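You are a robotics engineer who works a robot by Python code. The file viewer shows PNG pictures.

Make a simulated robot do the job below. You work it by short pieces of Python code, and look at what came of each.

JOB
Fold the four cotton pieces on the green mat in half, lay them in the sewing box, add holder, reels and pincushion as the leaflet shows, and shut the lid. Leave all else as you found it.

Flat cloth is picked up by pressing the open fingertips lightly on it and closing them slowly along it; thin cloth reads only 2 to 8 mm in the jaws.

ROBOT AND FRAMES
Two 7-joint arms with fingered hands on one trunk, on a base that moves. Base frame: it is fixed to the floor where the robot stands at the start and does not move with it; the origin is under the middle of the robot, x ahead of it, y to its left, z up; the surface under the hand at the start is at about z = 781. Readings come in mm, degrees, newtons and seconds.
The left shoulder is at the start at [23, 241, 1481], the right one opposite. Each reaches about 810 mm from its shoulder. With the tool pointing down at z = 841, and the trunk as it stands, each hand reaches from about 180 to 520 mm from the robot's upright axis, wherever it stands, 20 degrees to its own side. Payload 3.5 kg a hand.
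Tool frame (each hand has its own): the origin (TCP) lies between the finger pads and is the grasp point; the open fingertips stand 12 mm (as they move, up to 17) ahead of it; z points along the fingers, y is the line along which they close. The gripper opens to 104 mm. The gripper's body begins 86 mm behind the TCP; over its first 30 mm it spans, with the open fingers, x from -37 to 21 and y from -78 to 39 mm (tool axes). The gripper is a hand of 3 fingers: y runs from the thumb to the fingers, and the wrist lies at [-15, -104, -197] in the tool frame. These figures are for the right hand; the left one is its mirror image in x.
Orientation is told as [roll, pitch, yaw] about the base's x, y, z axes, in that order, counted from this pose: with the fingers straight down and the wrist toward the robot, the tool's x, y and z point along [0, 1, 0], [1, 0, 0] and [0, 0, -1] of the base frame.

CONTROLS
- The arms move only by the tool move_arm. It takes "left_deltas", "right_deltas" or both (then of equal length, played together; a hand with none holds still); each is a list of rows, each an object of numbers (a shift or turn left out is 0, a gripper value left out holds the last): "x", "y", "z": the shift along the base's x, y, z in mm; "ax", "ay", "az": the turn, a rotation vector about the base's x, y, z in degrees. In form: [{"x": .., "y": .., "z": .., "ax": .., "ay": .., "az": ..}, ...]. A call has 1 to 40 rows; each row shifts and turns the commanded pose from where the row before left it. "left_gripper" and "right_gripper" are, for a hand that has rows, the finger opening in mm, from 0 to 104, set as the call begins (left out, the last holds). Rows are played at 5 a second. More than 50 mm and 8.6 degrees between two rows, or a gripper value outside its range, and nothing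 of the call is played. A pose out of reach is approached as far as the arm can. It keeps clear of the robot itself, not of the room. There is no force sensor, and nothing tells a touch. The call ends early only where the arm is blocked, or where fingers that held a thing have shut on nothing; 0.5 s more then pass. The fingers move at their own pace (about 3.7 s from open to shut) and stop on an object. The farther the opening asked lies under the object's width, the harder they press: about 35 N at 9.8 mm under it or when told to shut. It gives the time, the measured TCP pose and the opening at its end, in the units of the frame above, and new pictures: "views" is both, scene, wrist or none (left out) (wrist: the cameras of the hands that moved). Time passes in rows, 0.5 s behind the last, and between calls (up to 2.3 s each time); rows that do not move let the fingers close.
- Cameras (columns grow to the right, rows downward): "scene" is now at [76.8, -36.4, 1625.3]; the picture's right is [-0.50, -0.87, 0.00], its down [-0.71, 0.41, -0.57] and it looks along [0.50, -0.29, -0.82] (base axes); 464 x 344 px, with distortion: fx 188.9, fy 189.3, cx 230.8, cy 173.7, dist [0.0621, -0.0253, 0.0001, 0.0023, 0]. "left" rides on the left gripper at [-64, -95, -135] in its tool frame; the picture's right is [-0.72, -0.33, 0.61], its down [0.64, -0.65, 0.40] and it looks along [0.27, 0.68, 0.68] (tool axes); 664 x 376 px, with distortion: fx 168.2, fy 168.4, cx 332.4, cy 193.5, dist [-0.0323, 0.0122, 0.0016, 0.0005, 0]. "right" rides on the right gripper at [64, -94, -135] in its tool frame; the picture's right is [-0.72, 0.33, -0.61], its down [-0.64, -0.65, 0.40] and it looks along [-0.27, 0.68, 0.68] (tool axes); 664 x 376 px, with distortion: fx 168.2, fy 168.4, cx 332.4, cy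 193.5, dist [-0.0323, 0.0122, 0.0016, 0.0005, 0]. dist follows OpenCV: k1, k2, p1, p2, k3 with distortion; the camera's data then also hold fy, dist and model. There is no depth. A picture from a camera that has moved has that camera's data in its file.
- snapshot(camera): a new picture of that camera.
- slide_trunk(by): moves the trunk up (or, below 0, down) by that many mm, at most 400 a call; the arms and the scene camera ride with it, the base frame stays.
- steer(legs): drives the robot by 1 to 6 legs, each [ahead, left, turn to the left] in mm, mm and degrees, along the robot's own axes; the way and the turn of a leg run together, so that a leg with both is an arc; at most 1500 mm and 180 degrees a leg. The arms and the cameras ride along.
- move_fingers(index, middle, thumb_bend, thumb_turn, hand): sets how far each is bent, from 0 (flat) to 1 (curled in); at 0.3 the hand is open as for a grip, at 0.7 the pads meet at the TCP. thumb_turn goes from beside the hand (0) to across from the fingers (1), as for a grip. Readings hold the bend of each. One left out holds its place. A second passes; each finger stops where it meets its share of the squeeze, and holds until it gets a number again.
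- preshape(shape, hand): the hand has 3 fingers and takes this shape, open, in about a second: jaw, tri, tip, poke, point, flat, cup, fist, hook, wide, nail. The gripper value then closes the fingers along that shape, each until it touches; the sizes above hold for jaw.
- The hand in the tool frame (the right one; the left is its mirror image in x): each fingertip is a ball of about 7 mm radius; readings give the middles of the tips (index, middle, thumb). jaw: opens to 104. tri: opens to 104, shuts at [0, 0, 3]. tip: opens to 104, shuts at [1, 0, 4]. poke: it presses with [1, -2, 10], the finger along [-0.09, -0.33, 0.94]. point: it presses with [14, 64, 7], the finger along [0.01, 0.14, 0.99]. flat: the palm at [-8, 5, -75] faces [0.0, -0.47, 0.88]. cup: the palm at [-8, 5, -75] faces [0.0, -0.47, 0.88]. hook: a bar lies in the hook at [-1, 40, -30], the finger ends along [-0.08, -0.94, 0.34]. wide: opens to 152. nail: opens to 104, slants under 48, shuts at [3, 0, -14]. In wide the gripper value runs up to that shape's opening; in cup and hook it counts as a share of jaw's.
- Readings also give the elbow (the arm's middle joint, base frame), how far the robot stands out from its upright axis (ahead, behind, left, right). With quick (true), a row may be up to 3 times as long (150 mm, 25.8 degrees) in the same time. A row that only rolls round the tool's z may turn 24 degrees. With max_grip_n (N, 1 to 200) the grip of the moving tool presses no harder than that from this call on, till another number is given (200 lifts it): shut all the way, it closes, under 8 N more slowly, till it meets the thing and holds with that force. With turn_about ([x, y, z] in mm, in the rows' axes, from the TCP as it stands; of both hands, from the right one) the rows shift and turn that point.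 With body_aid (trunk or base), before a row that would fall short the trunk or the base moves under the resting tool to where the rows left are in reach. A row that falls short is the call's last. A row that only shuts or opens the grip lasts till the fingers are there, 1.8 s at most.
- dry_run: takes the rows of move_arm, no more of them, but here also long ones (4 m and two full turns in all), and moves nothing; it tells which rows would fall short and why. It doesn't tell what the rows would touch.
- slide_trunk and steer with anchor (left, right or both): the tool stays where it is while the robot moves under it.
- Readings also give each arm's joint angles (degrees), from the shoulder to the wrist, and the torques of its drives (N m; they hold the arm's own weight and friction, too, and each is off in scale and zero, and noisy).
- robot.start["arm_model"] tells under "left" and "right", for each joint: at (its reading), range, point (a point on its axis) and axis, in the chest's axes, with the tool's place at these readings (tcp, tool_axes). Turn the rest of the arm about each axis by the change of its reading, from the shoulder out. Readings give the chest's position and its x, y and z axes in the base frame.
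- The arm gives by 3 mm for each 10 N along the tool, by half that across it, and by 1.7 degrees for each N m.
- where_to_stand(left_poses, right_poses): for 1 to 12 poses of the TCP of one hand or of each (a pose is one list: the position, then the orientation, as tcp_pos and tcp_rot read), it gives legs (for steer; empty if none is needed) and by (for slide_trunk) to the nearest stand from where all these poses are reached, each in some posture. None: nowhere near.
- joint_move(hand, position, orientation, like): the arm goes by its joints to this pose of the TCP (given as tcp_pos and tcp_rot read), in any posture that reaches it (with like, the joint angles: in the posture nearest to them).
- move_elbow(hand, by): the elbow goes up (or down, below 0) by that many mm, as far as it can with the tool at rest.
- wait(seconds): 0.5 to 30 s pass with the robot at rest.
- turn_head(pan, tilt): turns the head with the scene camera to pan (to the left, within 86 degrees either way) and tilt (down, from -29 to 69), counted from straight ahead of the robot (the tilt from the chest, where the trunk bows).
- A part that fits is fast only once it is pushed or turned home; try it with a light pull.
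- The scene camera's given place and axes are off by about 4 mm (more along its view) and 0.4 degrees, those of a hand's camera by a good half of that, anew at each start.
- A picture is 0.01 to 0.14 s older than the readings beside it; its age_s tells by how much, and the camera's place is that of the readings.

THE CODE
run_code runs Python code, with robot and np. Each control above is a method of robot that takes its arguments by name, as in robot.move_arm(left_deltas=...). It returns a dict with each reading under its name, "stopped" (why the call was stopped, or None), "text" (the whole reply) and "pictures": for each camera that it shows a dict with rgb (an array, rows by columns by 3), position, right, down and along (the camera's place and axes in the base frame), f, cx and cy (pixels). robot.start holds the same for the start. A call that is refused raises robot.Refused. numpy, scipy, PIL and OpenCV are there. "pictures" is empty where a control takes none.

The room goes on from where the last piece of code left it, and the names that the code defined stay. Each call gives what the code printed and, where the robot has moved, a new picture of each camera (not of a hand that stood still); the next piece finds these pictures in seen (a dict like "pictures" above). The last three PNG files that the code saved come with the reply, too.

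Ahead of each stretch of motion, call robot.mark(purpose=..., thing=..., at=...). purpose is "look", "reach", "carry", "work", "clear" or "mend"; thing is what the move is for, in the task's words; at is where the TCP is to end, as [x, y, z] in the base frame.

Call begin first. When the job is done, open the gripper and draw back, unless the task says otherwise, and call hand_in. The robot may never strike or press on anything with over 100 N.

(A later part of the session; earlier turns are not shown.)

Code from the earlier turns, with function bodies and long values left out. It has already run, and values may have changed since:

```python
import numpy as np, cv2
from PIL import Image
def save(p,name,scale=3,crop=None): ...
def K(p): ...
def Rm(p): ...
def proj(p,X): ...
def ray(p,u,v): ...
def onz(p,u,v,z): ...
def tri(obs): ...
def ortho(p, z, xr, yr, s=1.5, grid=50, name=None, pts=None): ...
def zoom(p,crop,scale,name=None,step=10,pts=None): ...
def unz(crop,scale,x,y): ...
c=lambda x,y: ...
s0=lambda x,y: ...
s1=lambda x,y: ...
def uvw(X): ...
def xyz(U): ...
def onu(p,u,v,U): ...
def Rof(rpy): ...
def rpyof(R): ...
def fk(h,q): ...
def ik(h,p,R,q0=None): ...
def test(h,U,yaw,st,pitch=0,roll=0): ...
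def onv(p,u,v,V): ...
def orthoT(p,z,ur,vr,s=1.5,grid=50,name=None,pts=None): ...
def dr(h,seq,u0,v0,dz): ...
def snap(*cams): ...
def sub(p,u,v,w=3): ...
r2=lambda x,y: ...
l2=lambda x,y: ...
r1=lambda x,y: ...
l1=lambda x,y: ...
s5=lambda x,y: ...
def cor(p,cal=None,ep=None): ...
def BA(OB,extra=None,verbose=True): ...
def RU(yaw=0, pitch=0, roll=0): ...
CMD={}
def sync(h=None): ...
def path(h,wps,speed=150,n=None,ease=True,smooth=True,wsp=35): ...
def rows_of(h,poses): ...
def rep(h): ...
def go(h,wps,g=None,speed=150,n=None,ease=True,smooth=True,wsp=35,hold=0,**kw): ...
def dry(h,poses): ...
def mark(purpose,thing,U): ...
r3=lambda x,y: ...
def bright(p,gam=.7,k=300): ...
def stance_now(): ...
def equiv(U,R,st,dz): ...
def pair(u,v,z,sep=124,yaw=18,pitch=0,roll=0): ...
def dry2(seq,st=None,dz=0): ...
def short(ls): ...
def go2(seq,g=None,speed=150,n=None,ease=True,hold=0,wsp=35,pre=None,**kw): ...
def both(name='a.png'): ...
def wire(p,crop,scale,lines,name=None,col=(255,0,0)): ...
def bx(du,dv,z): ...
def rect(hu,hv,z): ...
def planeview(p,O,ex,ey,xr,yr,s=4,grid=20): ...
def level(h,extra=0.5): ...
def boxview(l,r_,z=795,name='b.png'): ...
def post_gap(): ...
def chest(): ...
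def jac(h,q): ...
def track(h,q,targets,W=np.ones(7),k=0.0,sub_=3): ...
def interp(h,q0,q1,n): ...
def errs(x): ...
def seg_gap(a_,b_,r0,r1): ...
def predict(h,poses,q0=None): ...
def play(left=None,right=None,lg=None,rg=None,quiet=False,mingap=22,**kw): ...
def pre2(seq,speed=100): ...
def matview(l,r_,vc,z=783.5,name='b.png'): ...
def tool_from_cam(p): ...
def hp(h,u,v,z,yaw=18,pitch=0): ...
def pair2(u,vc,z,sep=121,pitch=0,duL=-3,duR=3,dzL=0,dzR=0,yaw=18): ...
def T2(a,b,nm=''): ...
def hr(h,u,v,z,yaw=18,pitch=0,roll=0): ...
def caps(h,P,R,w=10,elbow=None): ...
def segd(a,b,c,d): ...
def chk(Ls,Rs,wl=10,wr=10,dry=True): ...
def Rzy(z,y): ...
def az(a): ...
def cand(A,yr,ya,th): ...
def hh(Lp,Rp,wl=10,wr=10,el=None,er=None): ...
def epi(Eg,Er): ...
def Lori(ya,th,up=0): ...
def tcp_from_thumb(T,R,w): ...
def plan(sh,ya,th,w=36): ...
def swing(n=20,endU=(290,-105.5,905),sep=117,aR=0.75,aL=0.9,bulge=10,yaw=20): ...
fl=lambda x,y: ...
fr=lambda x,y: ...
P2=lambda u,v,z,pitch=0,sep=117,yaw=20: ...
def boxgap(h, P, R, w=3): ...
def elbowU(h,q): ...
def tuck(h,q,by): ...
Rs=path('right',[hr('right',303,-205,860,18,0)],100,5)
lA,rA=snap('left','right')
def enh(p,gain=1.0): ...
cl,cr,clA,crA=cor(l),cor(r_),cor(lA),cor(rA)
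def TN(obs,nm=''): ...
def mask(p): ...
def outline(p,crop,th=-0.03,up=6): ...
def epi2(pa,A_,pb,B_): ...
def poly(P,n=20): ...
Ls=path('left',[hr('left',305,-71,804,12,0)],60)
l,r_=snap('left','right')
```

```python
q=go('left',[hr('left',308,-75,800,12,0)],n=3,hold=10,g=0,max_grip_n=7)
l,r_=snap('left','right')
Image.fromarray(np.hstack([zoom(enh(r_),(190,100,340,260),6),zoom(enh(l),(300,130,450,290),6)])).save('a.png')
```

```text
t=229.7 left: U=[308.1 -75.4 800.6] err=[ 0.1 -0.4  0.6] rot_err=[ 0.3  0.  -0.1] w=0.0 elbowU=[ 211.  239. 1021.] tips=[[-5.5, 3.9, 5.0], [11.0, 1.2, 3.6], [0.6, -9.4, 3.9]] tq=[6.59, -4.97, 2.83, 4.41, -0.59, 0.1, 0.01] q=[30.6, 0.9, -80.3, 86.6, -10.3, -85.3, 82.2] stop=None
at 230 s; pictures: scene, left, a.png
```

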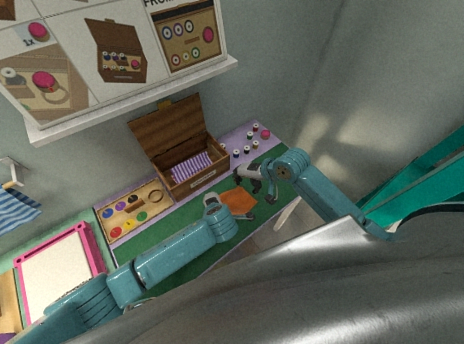

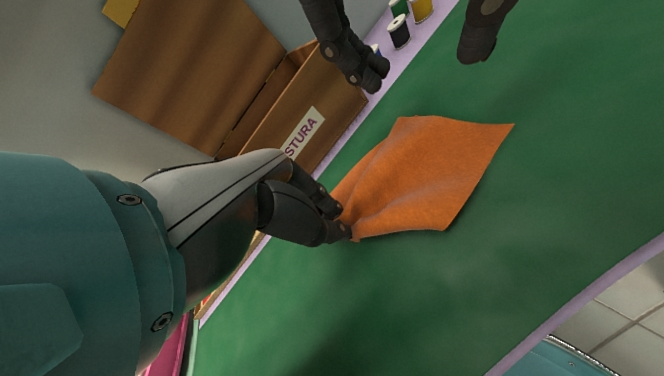

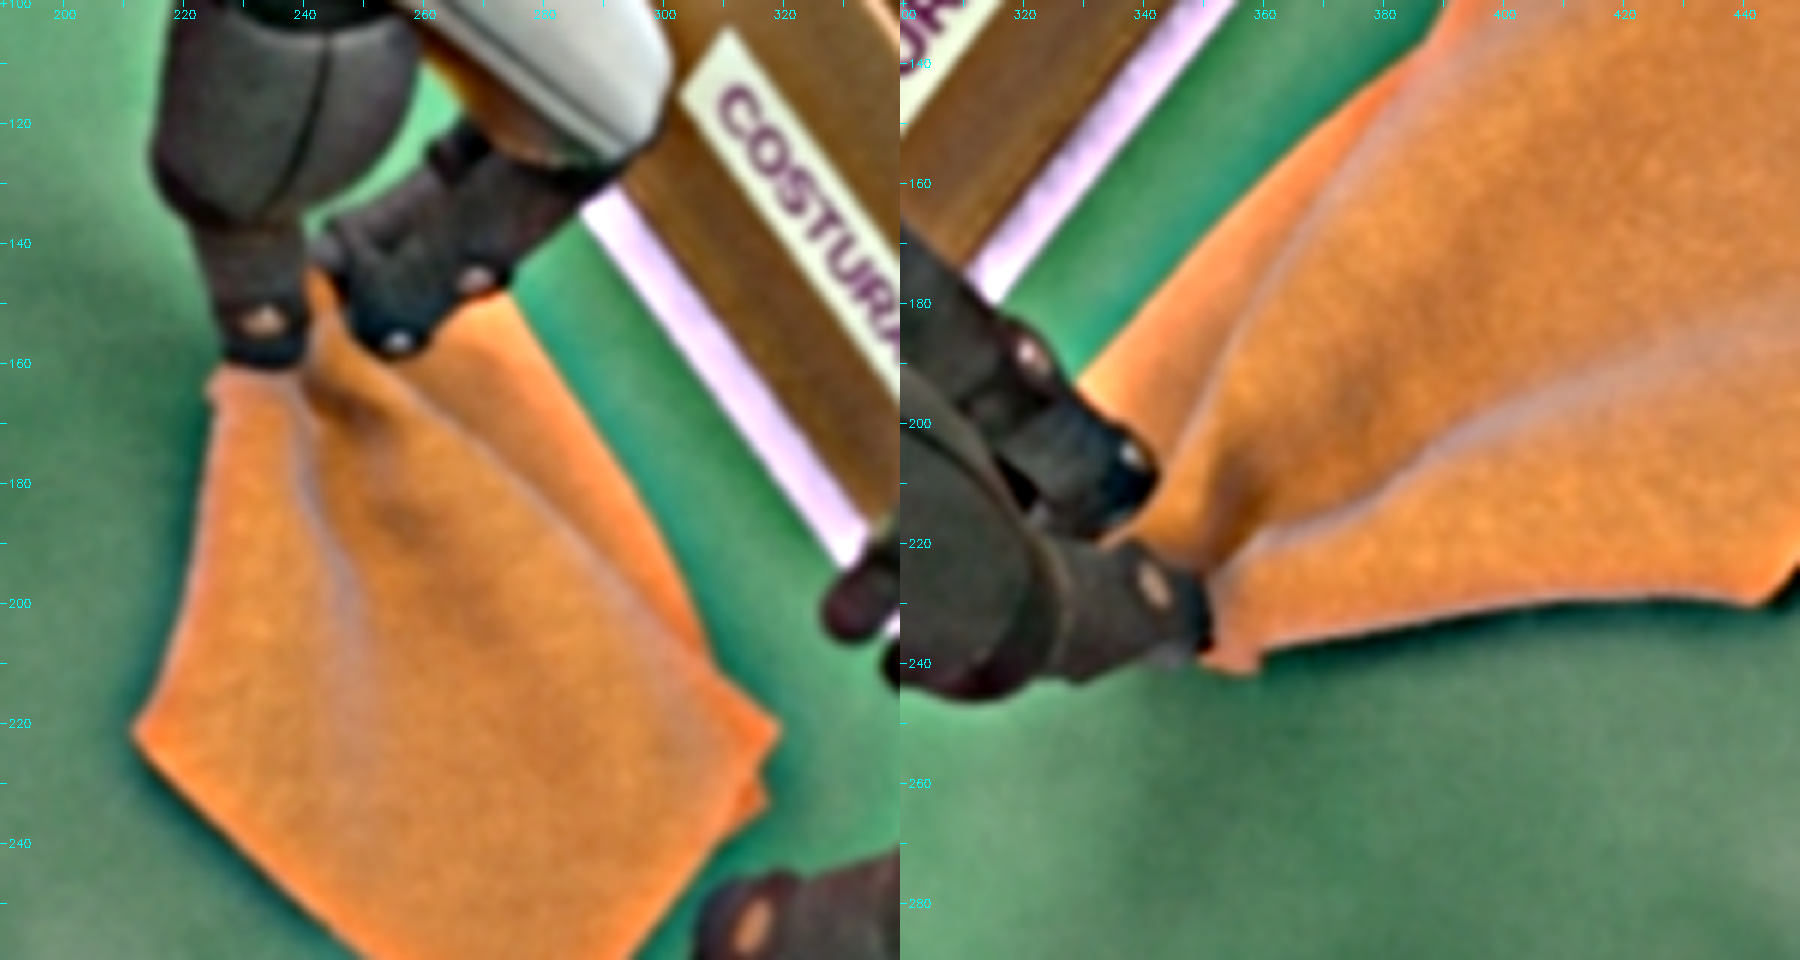

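```python
mark('work','fold orange cotton piece',[292,-78,898])
Ls=path('left',[hr('left',304,-76,840,15,0),hr('left',292,-78,898,18,0)],70)
Rs=path('right',[hr('right',325,-222,862,32,-6)],70,len(Ls)); chk(Ls,Rs,3,50)
q=play(left=Ls,right=Rs,mingap=40)
l,r_=snap('left','right'); print(post_gap())
Image.fromarray(np.hstack([zoom(enh(r_),(180,80,350,290),4.6),zoom(enh(l),(310,110,480,320),4.6)])).save('a.png')
```

```text
n 9 hh (33, 'cam', 'cam') [35, 33, 34, 37, 43, 51, 60, 69, 73]
post 38 elbows [ 233.  239. 1033.] [ -10. -315. 1022.] q [  35.    2.  -78.  106.   -5. -100.   73.] [ 10.  28. -15. 107.  44. -76. -23.]
['every row is in reach']
NOT PLAYED: post gap 38 [array([ -64., -282., 1008.]), array([ -42., -298., 1013.]), array([ -19., -311., 1020.])]
68
at 230 s; pictures: scene, a.png
```

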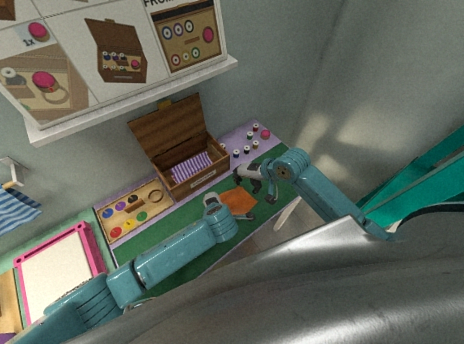

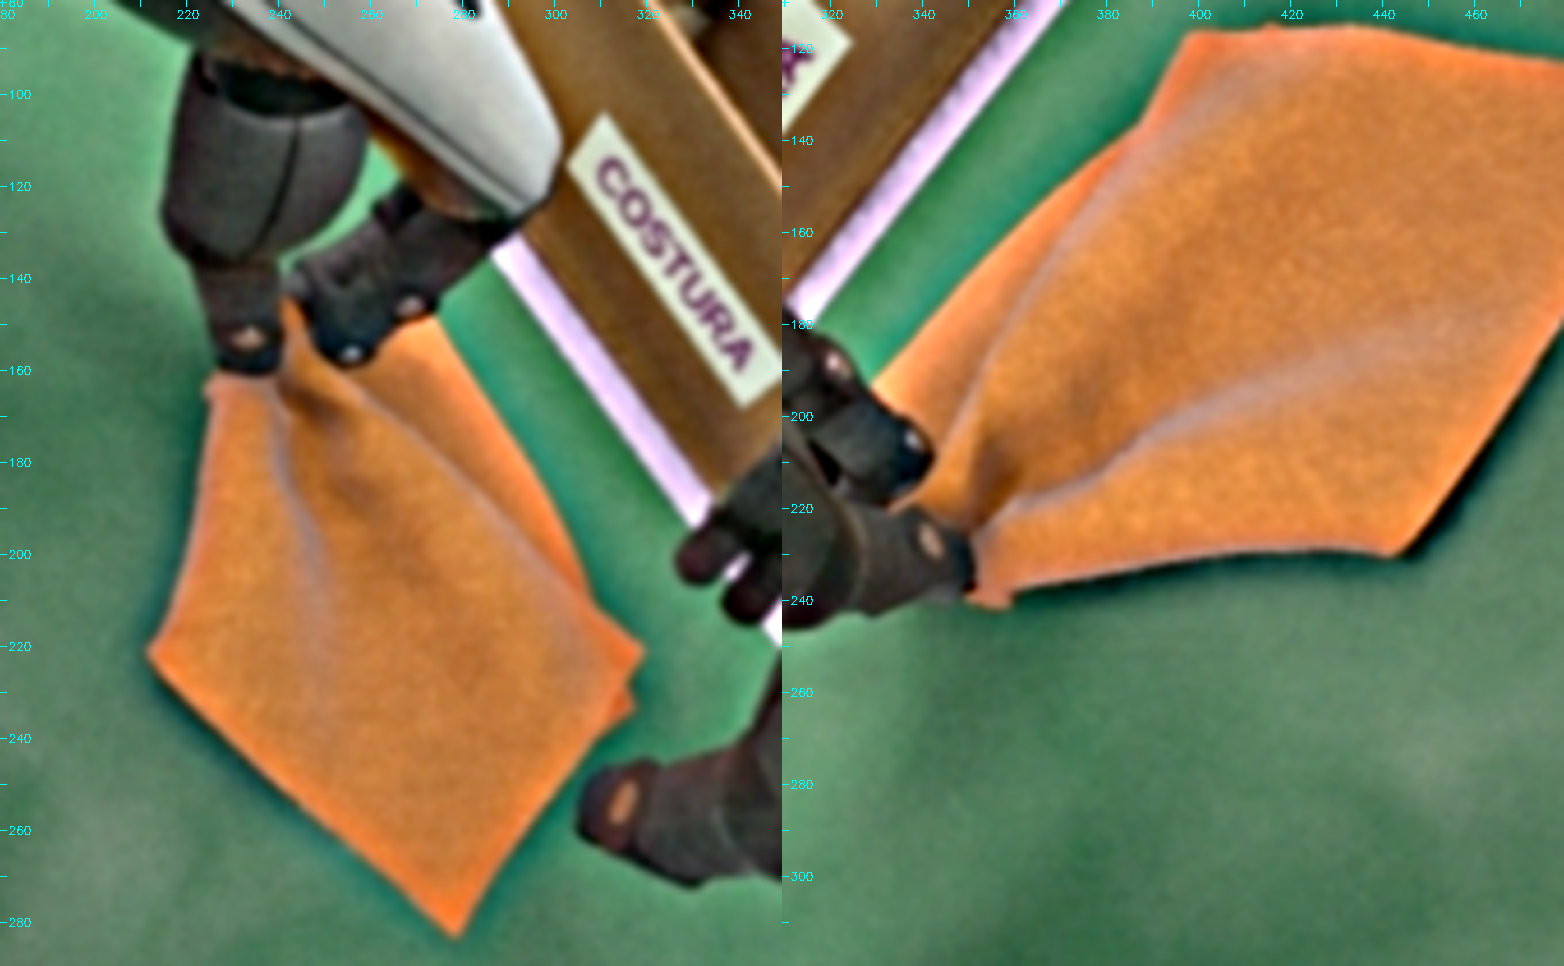

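```python
Ls=path('left',[hr('left',304,-72,840,15,0),hr('left',292,-64,896,18,0)],70); chk(Ls,[CMD['right']],3,50,dry=False)
q=play(left=Ls)
l,r_=snap('left','right'); print(post_gap())
Image.fromarray(np.hstack([zoom(enh(r_),(170,50,340,290),4.4),zoom(enh(l),(310,110,480,350),4.4)])).save('a.png')
```

```text
n 9 hh (21, 'cam', 'cam') [34, 28, 23, 21, 21, 25, 31, 37, 40]
post 75 elbows [ 234.  253. 1031.] [ -66. -280. 1008.] q [  34.    5.  -78.  108.   -5. -100.   74.] [ -3.  23. -12. 119.  28. -69. -10.]
t=232.1 left: U=[292.1 -65.  896.4] err=[ 0.1 -1.   0.4] rot_err=[-0.1 -0.2  0.1] w=0.0 elbowU=[ 233.  252. 1030.] tips=[[-6.5, 5.2, 4.4], [10.9, 0.5, 4.2], [-0.5, -9.3, 3.8]] tq=[6.21, -3.92, 2.95, 4.64, -0.64, 0.17, 0.07] q=[34.1, 4.2, -78.0, 108.3, -5.5, -100.1, 73.3] stop=None
68
at 232 s; pictures: scene, left, a.png
```

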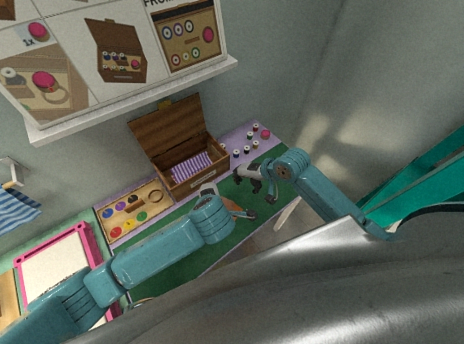

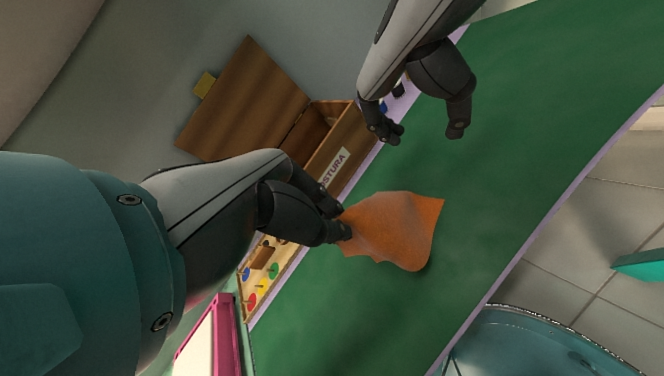

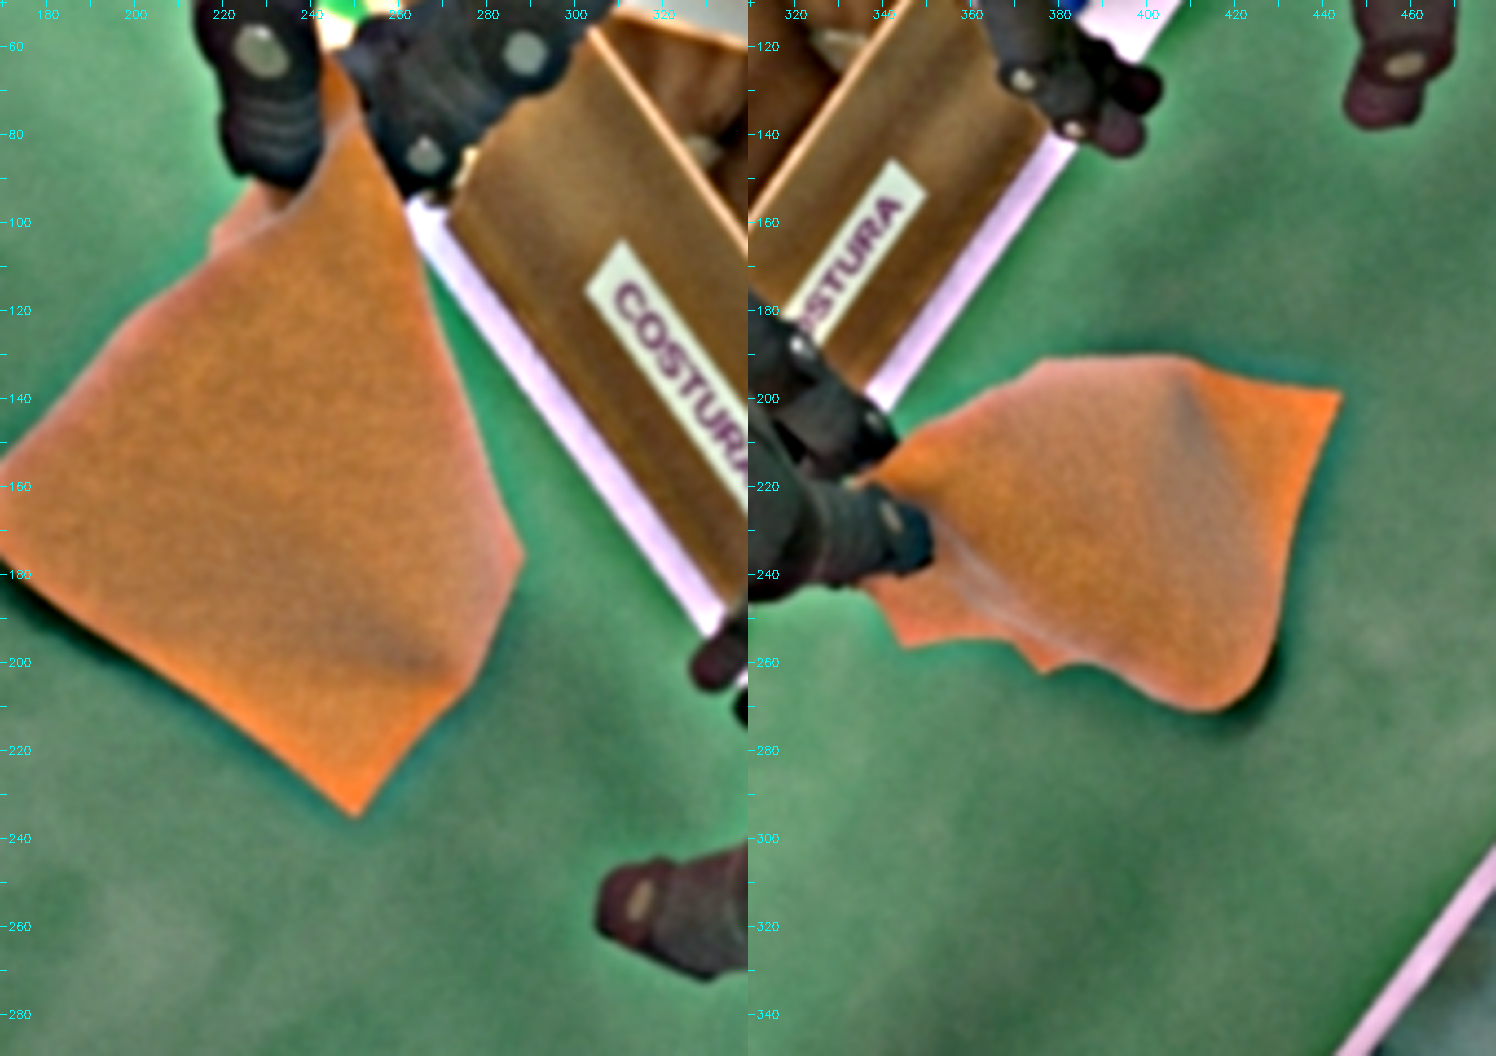

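```python
cl,cr=cor(l),cor(r_)
TN([(cr,288.3,176),(cl,376.5,190.5)],'CR'); TN([(cr,250,235),(cl,444,198)],'NR'); TN([(cr,276.5,204),(cl,409,190)],'bend')
print('right edge'); E=epi2(cr,[(256,227),(264,218),(271,210),(279.5,197),(284,187)],cl,poly([(444,198),(428,196),(417,193),(408,190),(392,190),(376.5,190.5)]))
print('ridge'); E=epi2(cr,[(284,166),(279,150),(274,135),(268,118),(262,100)],cl,poly([(376.5,190.5),(370,195),(360,200),(350,206),(343,211),(336,218)]))
s=snap('scene'); zoom(bright(s),(190,160,290,240),9,'b.png'); zoom(enh(r_),(140,50,320,250),5,'a.png');
```

```text
CR [ 349.8 -128.6  800.3] [array([ 0.5, -0.2]), array([0.3, 0.3])]
NR [ 264.5 -167.1  787.7] [array([ 0.4, -0.3]), array([0.3, 0.2])]
bend [ 307.3 -153.8  798.2] [array([-0.7,  0.4]), array([-0.5, -0.4])]
right edge
[256 227] [436. 197.] [ 274.1 -163.3  788.9] 0.4
[264 218] [424. 195.] [ 289.2 -159.5  787.2] 0.1
[271 210] [415. 192.] [ 300.8 -156.   791.4] 0.3
[280. 197.] [400. 190.] [ 319.6 -147.8  795.9] 0.4
[284 187] [390. 190.] [ 331.4 -139.6  800.2] 0.4
ridge
[284 166] [376. 190.] [ 325.2 -123.5  834.9] 0.4
[279 150] [368. 196.] [ 320.4 -109.3  849.9] 0.0
[274 135] [363. 199.] [ 309.6 -101.6  869.3] 0.0
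[268 118] [357. 202.] [300.2 -94.4 886.2] 0.0
[262 100] [349. 207.] [295.7 -85.6 897.4] 0.0
at 232 s; pictures: b.png, a.png
```

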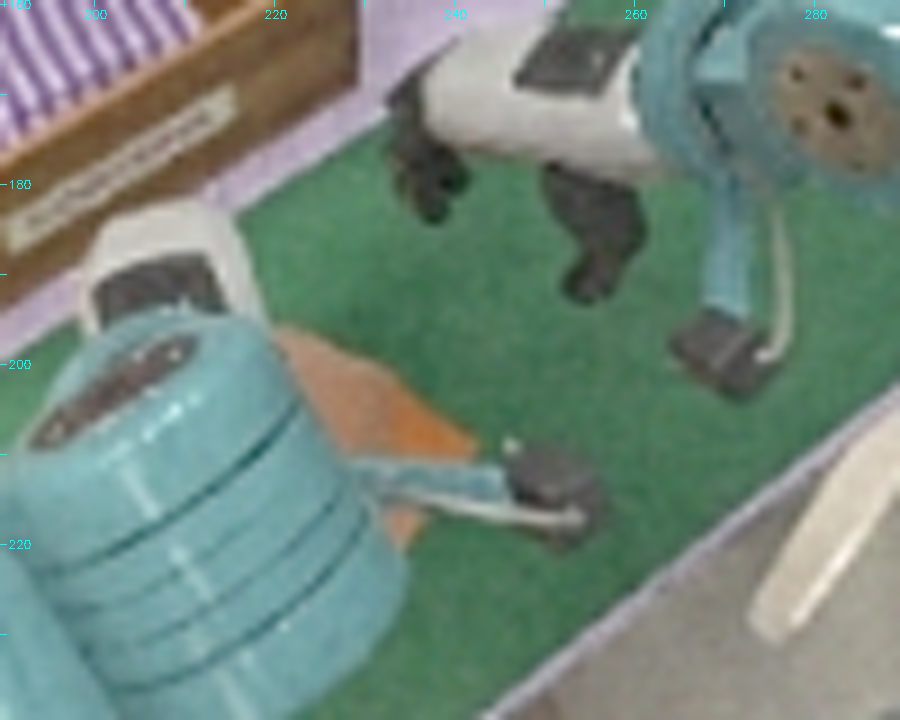

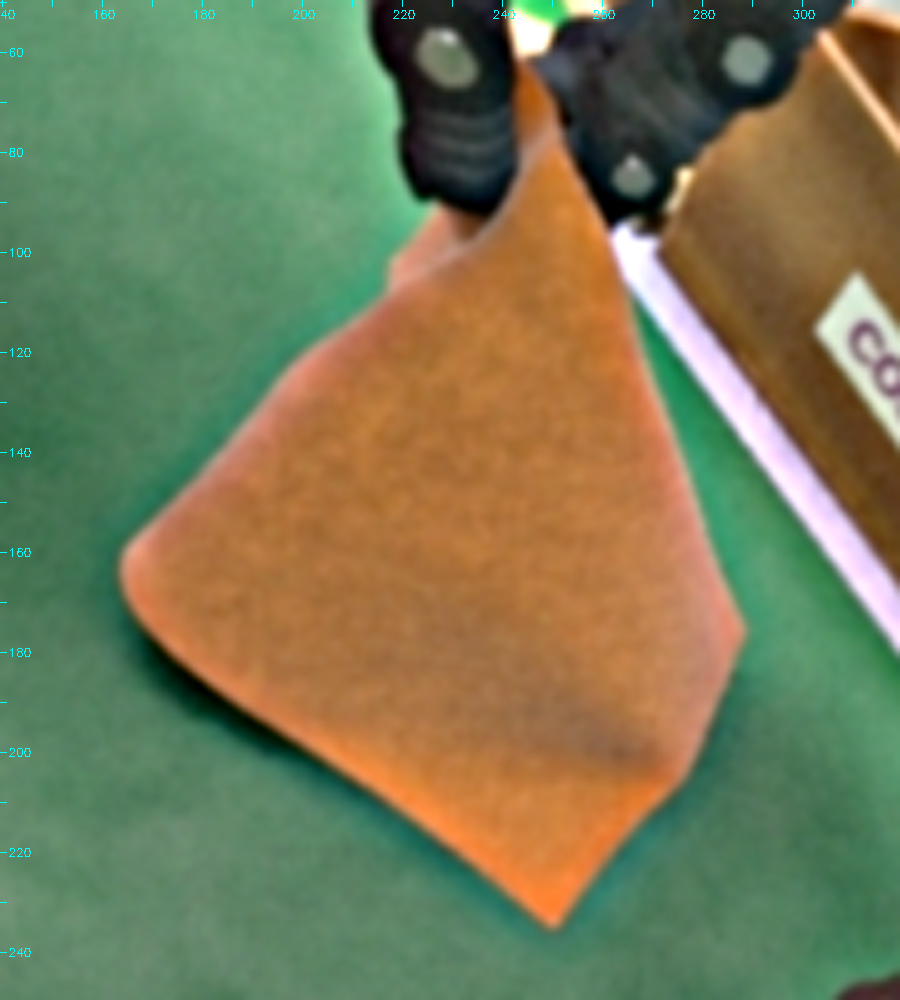

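```python
Ls=path('left',[hr('left',312,-22,900,36,0),hr('left',328,32,905,55,0)],75)
Rs=path('right',[hr('right',322,-125,850,28,0)],75,len(Ls)); chk(Ls,Rs,3,50)
t=robot.dry_run(left_deltas=rows_of('left',Ls),right_deltas=rows_of('right',Rs))['text']
if 'every row is in reach' in t:
    q=play(left=Ls,right=Rs,mingap=40)
    l,r_=snap('left','right'); print(post_gap())
    Image.fromarray(np.hstack([zoom(enh(r_),(150,30,350,270),4.4),zoom(enh(l),(290,90,490,330),4.4)])).save('a.png')
```

```text
n 9 hh (44, 'cam', 'cam') [44, 56, 71, 80, 80, 79, 79, 79, 80]
post 76 elbows [ 282.  406. 1091.] [ -31. -251.  996.] q [ 43.  36. -76. 125.  22. -68.  43.] [  3.  17. -23. 115.  24. -70. -13.]
['every row is in reach']
t=234.4 left: U=[327.7  31.1 905.6] err=[-0.3 -0.9  0.6] rot_err=[-0.3 -0.1  0.2] w=0.0 elbowU=[ 284.  406. 1094.] tips=[[-6.5, 5.2, 4.4], [10.9, 0.5, 4.2], [-0.5, -9.3, 3.8]] tq=[7.8, 0.75, 4.78, 3.36, -0.28, 0.35, 0.05] q=[43.8, 36.3, -77.5, 124.7, 21.6, -67.7, 44.1] stop=None
t=234.4 right: U=[ 321.7 -124.2  850.3] err=[-0.3  0.8  0.3] rot_err=[ 0.   0.  -0.2] w=48.9 elbowU=[ -31. -252.  997.] tips=[[6.0, 32.6, 4.4], [-10.6, 32.3, 4.2], [-0.7, -32.3, 2.5]] tq=[4.52, 0.88, 2.21, 5.02, 0.27, 0.63, 0.05] q=[2.8, 16.8, -23.4, 114.7, 23.4, -70.0, -12.7] stop=None
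93
at 235 s; pictures: scene, right, left, a.png
```

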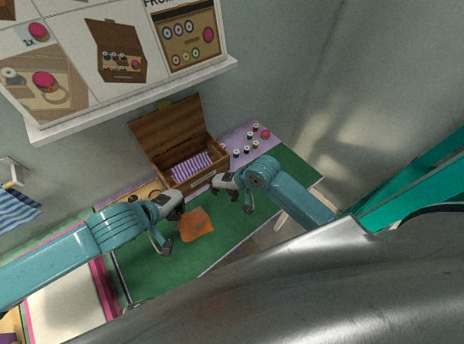

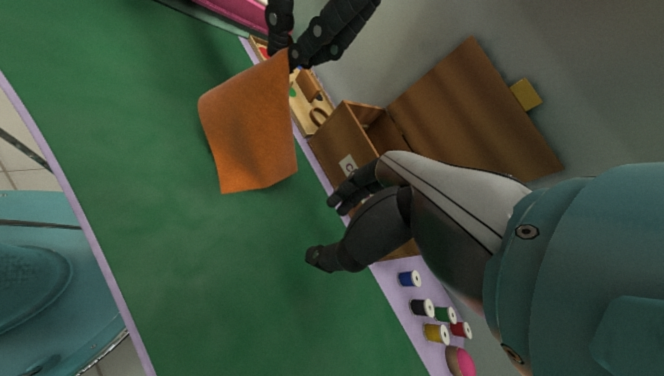

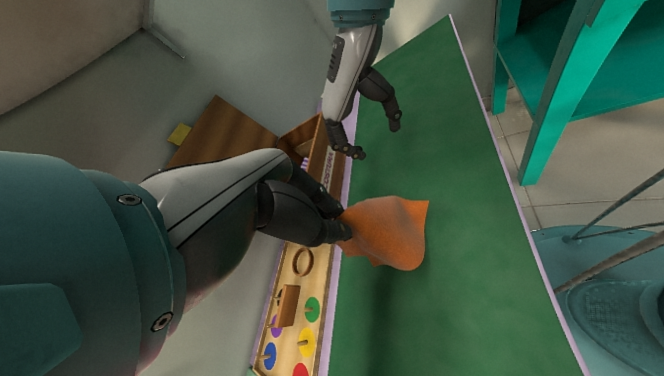

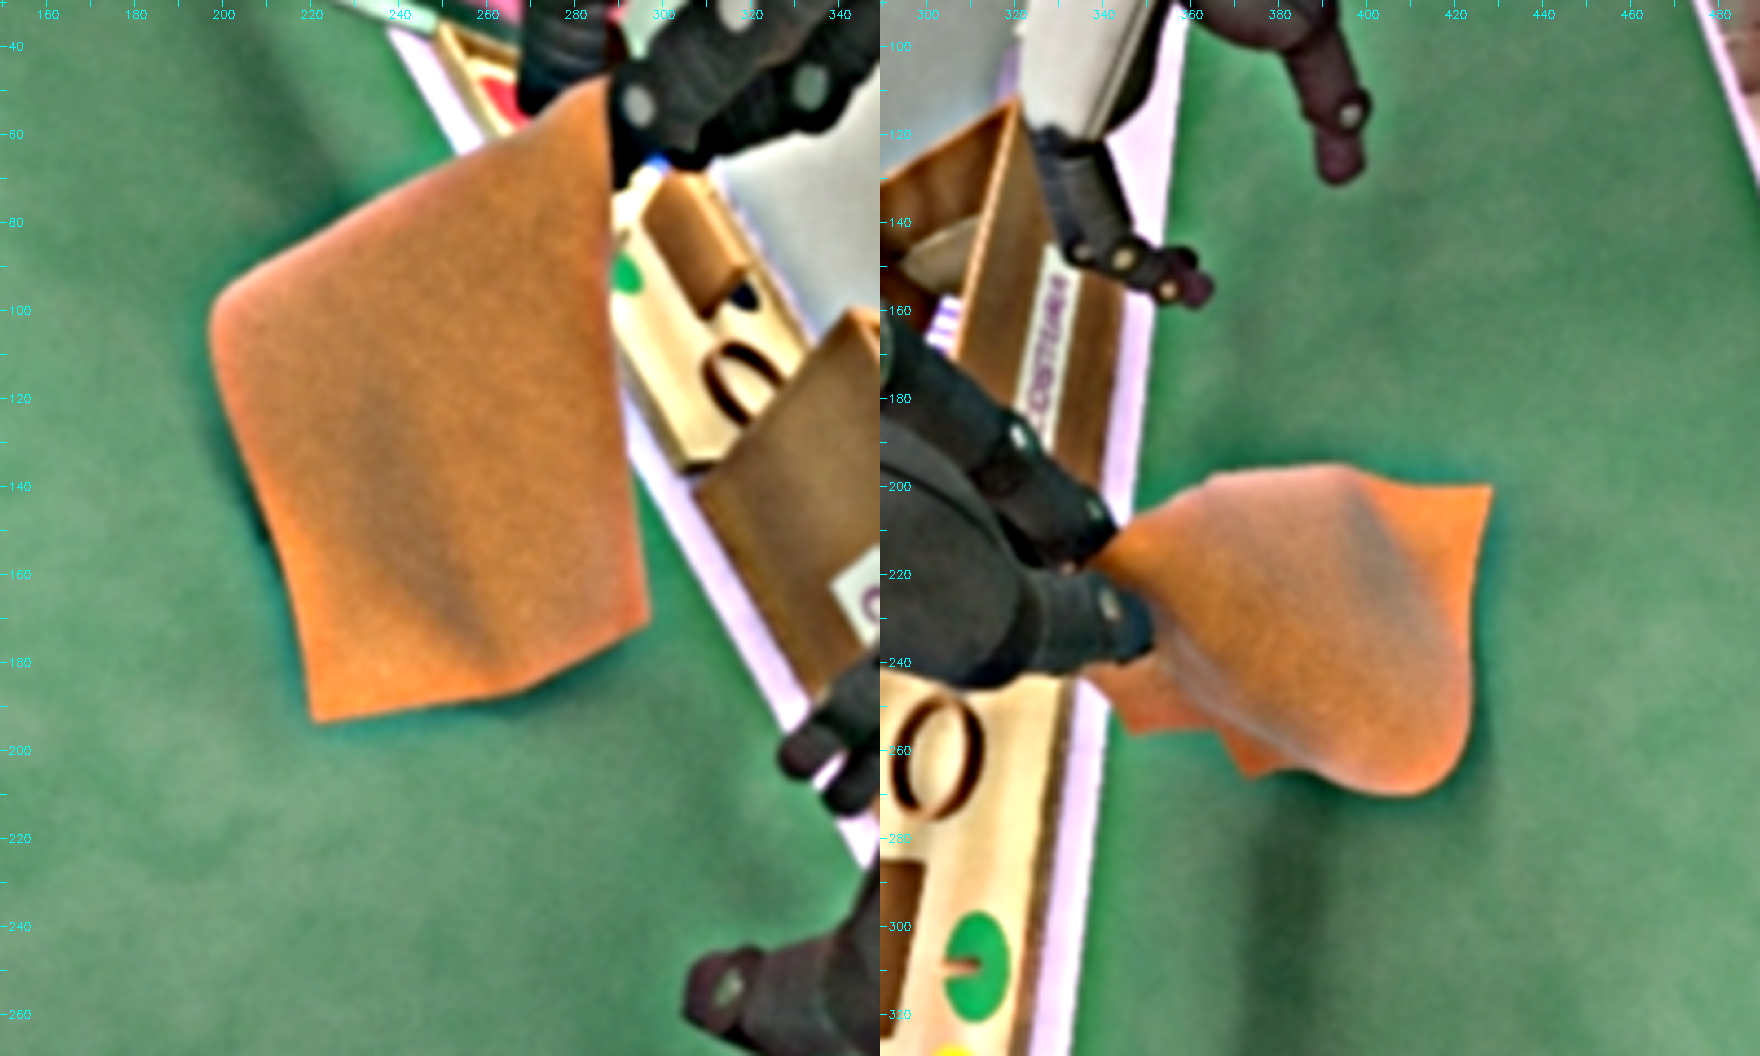

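```python
cl,cr=cor(l),cor(r_); s=snap('scene'); cs=cor(s); zoom(bright(s),(160,190,230,255),12,'b.png')
CR=TN([(cr,297,170.5),(cl,365,197.5)],'CR'); TN([(cr,220.3,193.5),(cl,428.5,199.5)],'NR'); TN([(cr,266,187),(cl,395,194.5)],'bend')
print('right edge'); E=epi2(cr,[(235,192),(250,189),(275,182),(286,176)],cl,poly([(428.5,199.5),(412,199.5),(403,197.5),(395,194.5),(380,195.5),(365,197.5)]))
print('ridge'); E=epi2(cr,[(295,155),(293.5,140),(291,120),(289,100),(288,80)],cl,poly([(365,197.5),(360,200.5),(352,204),(345,208),(338,214),(333,219)]))
```

```text
CR [355.4 -44.5 811.9] [array([ 0.1, -0. ]), array([0.1, 0. ])]
NR [265.4 -39.8 786.7] [array([-0.3,  0.1]), array([-0.2, -0. ])]
bend [310.9 -50.2 797. ] [array([-0.5,  0.1]), array([-0.4, -0.1])]
right edge
[235 192] [417. 200.] [280.5 -42.2 785.7] 0.0
[250 189] [406. 198.] [295.9 -44.8 789.7] 0.0
[275 182] [386. 195.] [322.8 -48.7 801.9] 0.2
[286 176] [376. 196.] [337.8 -46.7 807.6] 0.2
ridge
[295 155] [363. 199.] [346.4 -32.3 832.9] 0.0
[294. 140.] [361. 200.] [340.5 -22.  849.5] 0.0
[291 120] [358. 201.] [332.1 -11.  869.2] 0.0
[289 100] [355. 203.] [326.   -1.6 885.5] 0.2
[288  80] [350. 205.] [322.2   6.9 899.2] 0.1
at 235 s; pictures: b.png
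```

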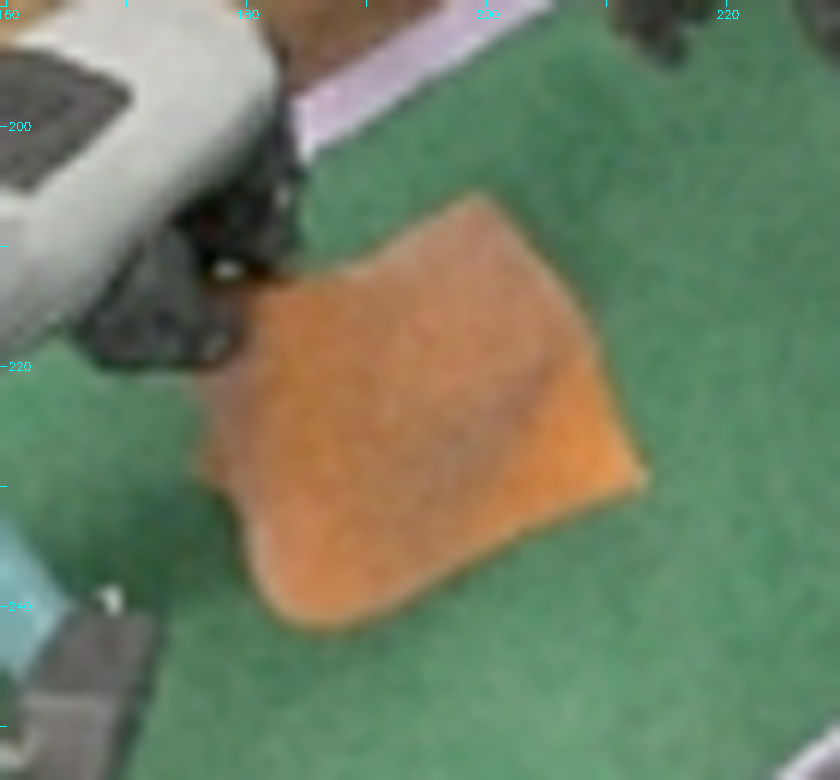

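```python
def Rori(ya,rl,dn=0):
    y=az(ya); x0=az(ya+90); z=np.array([0,0,-1.])*np.cos(np.radians(rl))+x0*np.sin(np.radians(rl))
    y2=y*np.cos(np.radians(dn))+z*np.sin(np.radians(dn)); z2=z*np.cos(np.radians(dn))-y*np.sin(np.radians(dn))
    return Rzy(z2,y2)
cdir=np.array([-.32,.49,.81]); edir=np.array([-.95,-.12,-.29]); G=CR+19*cdir+13*edir
Rg=Rori(60,30,4); zt_=uvw(Rg[:,2]); yt_=uvw(Rg[:,1]); Tg=G-3*zt_-2*yt_; print(G,Tg)
Rw=[([345,-100,866],Rori(45,15)),(Tg-40*zt_,Rg),(Tg,Rg)]
Rs=path('right',Rw,70); chk([CMD['left']],Rs,3,36); print([boxgap('right',*p,36) for p in Rs][-6:])
```

```text
[336.92037002 -36.73138036 823.53297914] [337.38372527 -39.06103062 826.24554833]
n 13 hh (33, 'fing2', 'palm') [79, 78, 73, 67, 59, 49, 41, 38, 37, 34, 33, 34, 35]
post 86 elbows [ 284.  406. 1095.] [ 119. -223. 1032.] q [ 44.  36. -78. 125.  22. -68.  44.] [ 31.   5. -31.  67.  61. -86. -41.]
['every row is in reach']
[(np.float64(12.0), 'fing2', 'front'), (np.float64(9.1), 'fing2', 'front'), (np.float64(8.8), 'fing2', 'front'), (np.float64(9.8), 'fing2', 'front'), (np.float64(6.0), 'palm', 'front'), (np.float64(5.3), 'palm', 'front')]
at 235 s; pictures: scene
```

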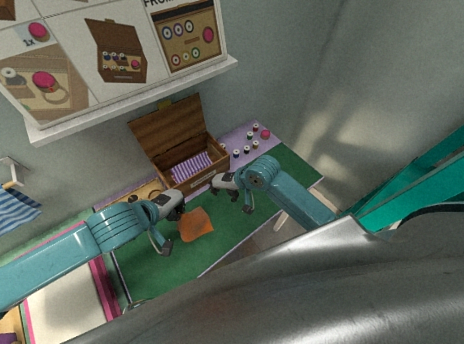

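```python
Rg=Rori(60,26,3); zt_=uvw(Rg[:,2]); yt_=uvw(Rg[:,1]); Tg=G-3*zt_-2*yt_
Rw=[([343,-100,866],Rori(45,13)),(Tg-38*zt_,Rg),(Tg,Rg)]
Rs=path('right',Rw,70); print(min(boxgap('right',*p,36) for p in Rs))
mark('reach','orange cotton piece, right end of the crease',Tg)
q=play(right=Rs,rg=36,mingap=40)
l,r_=snap('left','right'); print(post_gap())
Image.fromarray(np.hstack([zoom(enh(r_),(210,110,400,300),5),zoom(enh(l),(310,130,450,320),5)])).save('a.png')
```

```text
(np.float64(12.5), 'palm', 'front')
t=237.7 right: U=[337.3 -38.2 826.7] err=[0.1 0.8 0.4] rot_err=[-0.2 -0.1  0.2] w=37.2 elbowU=[ 111. -245. 1032.] tips=[[5.8, 24.9, 4.1], [-11.0, 25.4, 4.9], [-0.5, -25.8, 3.5]] tq=[9.41, -1.07, 2.83, 4.54, 0.54, 0.08, 0.06] q=[30.9, 10.1, -37.6, 72.7, 64.4, -79.9, -38.4] stop=None
127
at 238 s; pictures: scene, right, a.png
```

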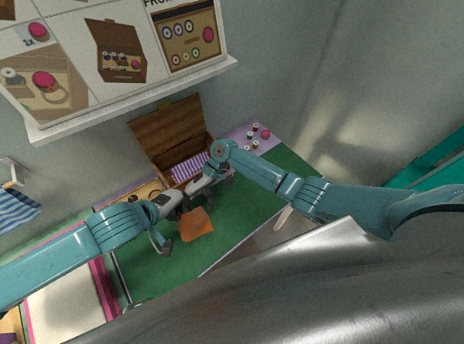

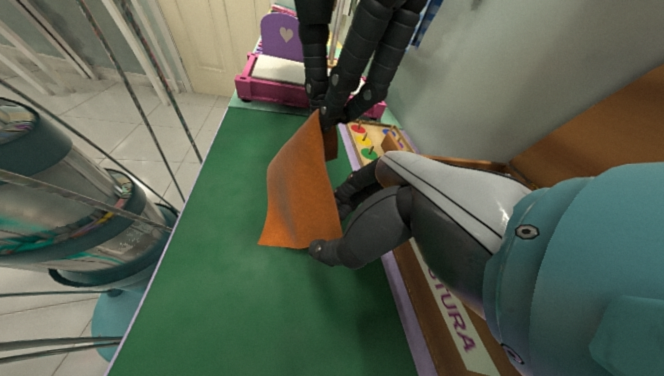

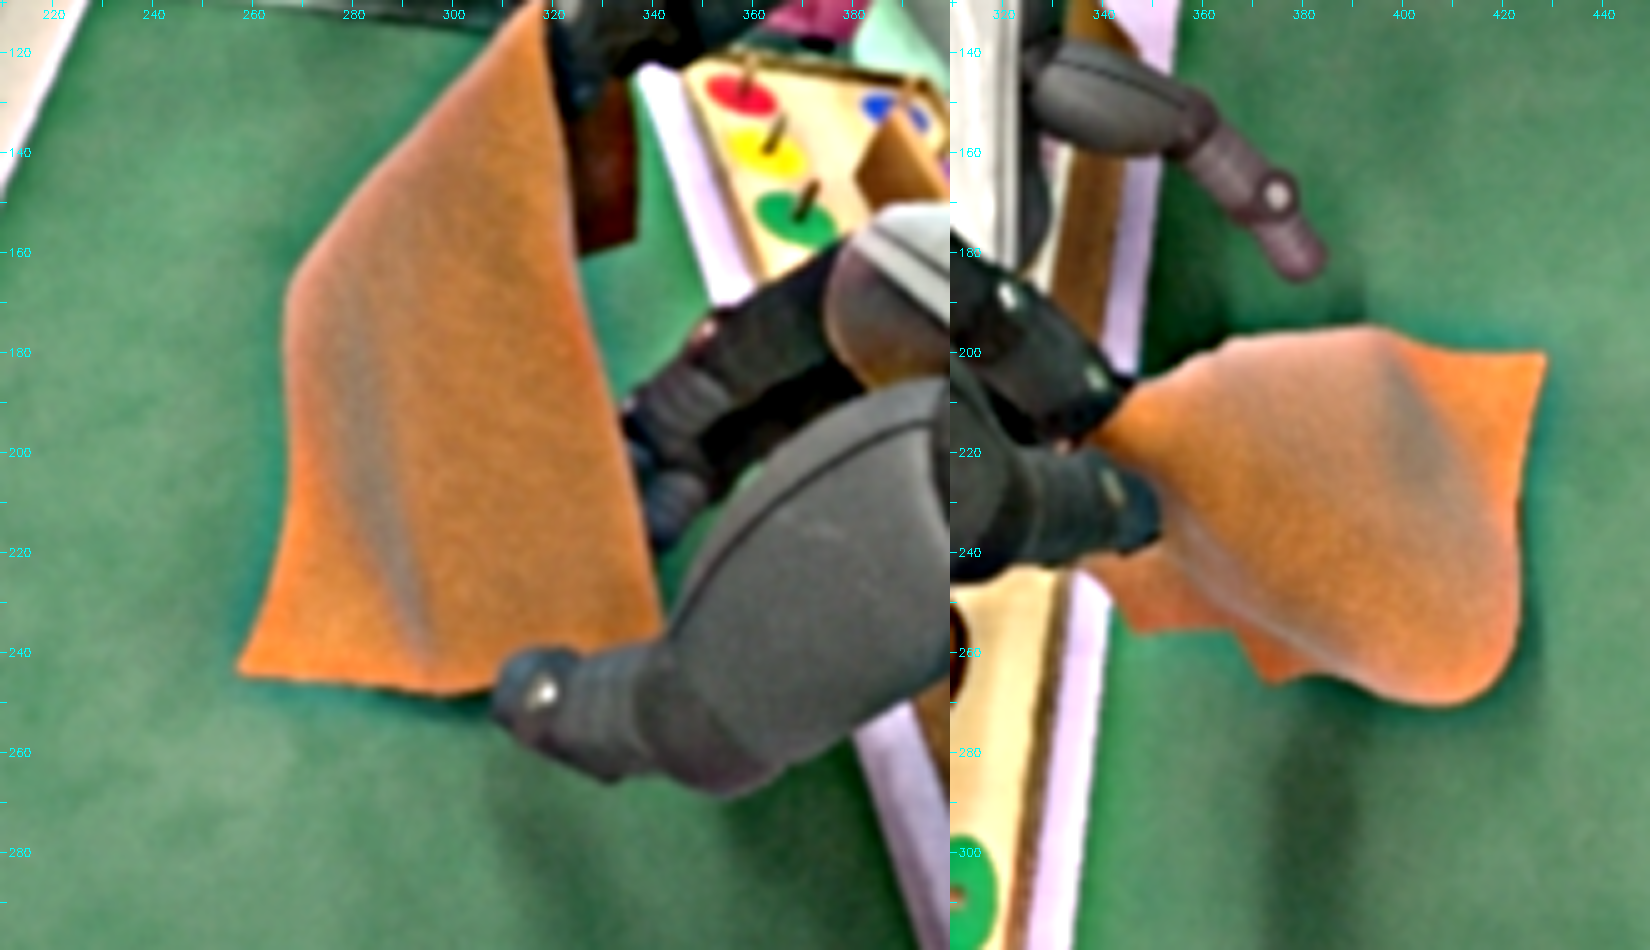

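```python
q=play(right=[CMD['right']]*11,rg=0,max_grip_n=7)
l,r_=snap('left','right')
Image.fromarray(np.hstack([zoom(enh(r_),(210,110,400,300),5),zoom(enh(l),(310,130,450,320),5)])).save('a.png')
print(np.linalg.norm(CMD['left'][0]-CMD['right'][0]))
```

```text
t=242.2 right: U=[337.1 -38.6 826.8] err=[-0.   0.4  0.5] rot_err=[-0.2 -0.1  0.2] w=0.0 elbowU=[ 111. -245. 1032.] tips=[[7.2, 5.5, 5.2], [-12.1, 1.2, 5.5], [0.1, -7.5, 4.8]] tq=[9.87, -1.44, 2.9, 4.32, 0.58, 0.05, 0.02] q=[30.9, 10.1, -37.6, 72.7, 64.4, -79.9, -38.3] stop=None
106.37890397043813
at 242 s; pictures: scene, right, a.png
```

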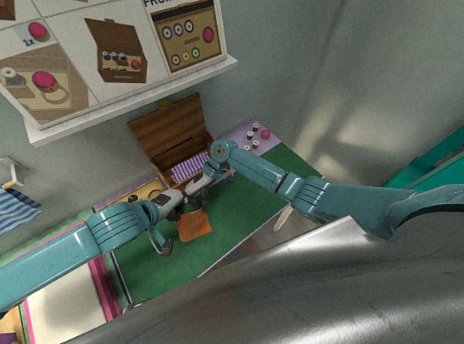

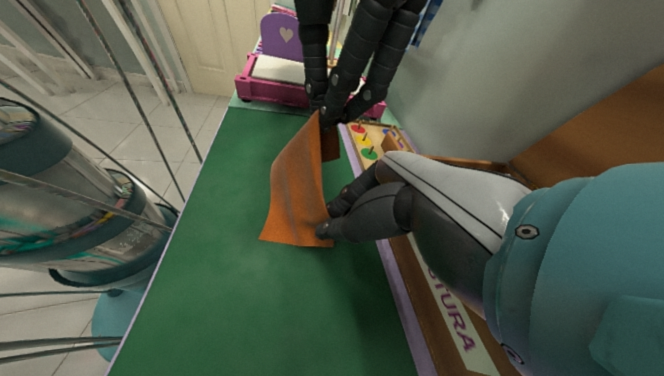

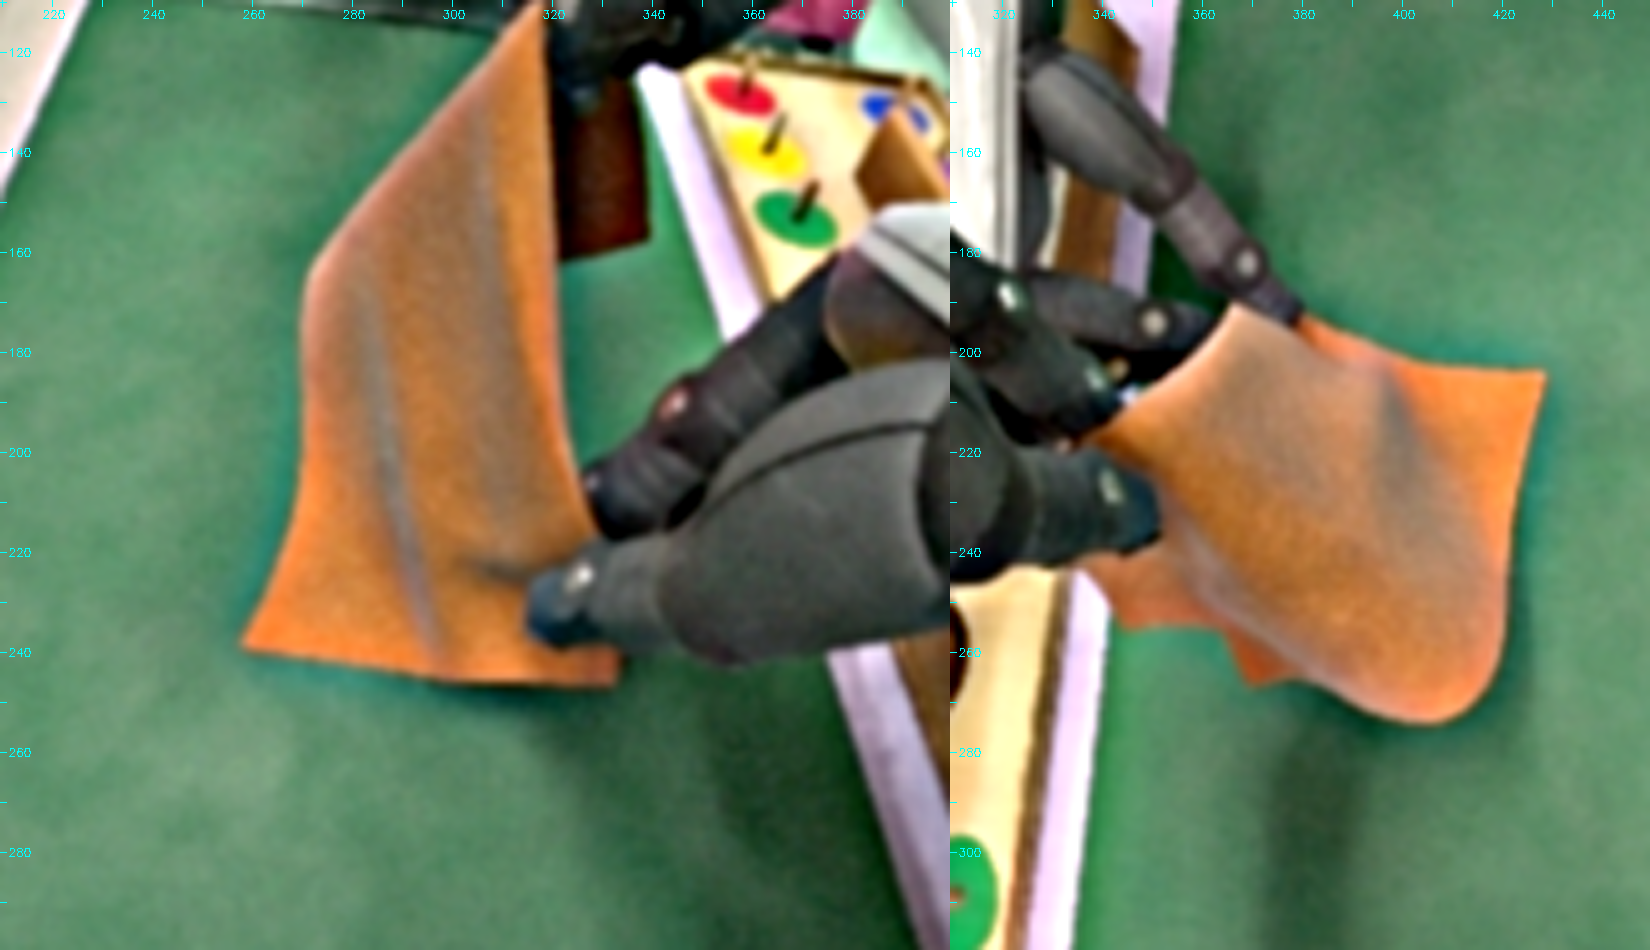

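```python
Ls,Rs=swing(14,(335,-62,915),116,1,1,4); chk(Ls,Rs,3,3); print(min(boxgap('right',*p,3) for p in Rs))
t=robot.dry_run(left_deltas=rows_of('left',Ls),right_deltas=rows_of('right',Rs))['text']
if 'every row is in reach' in t and min(hh(a,b,3,3)[0] for a,b in zip(Ls,Rs))>8:
    mark('work','fold orange cotton piece',[335,-62,915])
    q=play(left=Ls,right=Rs,mingap=55)
    l,r_=snap('left','right'); print(post_gap())
    Image.fromarray(np.hstack([zoom(enh(r_),(200,105,345,285),6),zoom(enh(l),(315,105,460,285),6)])).save('a.png')
```

```text
n 14 hh (14, 'cam', 'cam') [29, 29, 29, 30, 33, 37, 42, 46, 49, 51, 36, 25, 17, 14]
post 64 elbows [ 266.  318. 1050.] [  11. -285. 1011.] q [ 39.  18. -74. 119.   4. -97.  71.] [ 13.  22. -31. 123.  21. -80.   8.]
['every row is in reach']
(np.float64(13.6), 'palm', 'front')
t=245.3 left: U=[334.4  -4.7 915.5] err=[-0.6 -0.7  0.5] rot_err=[ 0.1 -0.   0.1] w=0.0 elbowU=[ 265.  317. 1050.] tips=[[-6.5, 5.2, 4.4], [10.9, 0.5, 4.2], [-0.5, -9.3, 3.8]] tq=[7.83, -2.04, 3.69, 3.6, -0.56, 0.17, -0.01] q=[38.5, 17.6, -74.4, 118.8, 3.4, -97.6, 70.7] stop=None
t=245.3 right: U=[ 337.9 -119.5  915.5] err=[-0.1  0.5  0.5] rot_err=[ 0.4 -0.1  0.1] w=0.0 elbowU=[  11. -286. 1012.] tips=[[7.2, 5.5, 5.2], [-12.1, 1.2, 5.5], [0.1, -7.5, 4.8]] tq=[6.63, 1.12, 3.0, 4.65, 0.05, 0.54, 0.0] q=[13.0, 22.3, -31.3, 122.8, 21.3, -79.5, 8.4] stop=None
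59
at 246 s; pictures: scene, right, left, a.png
```

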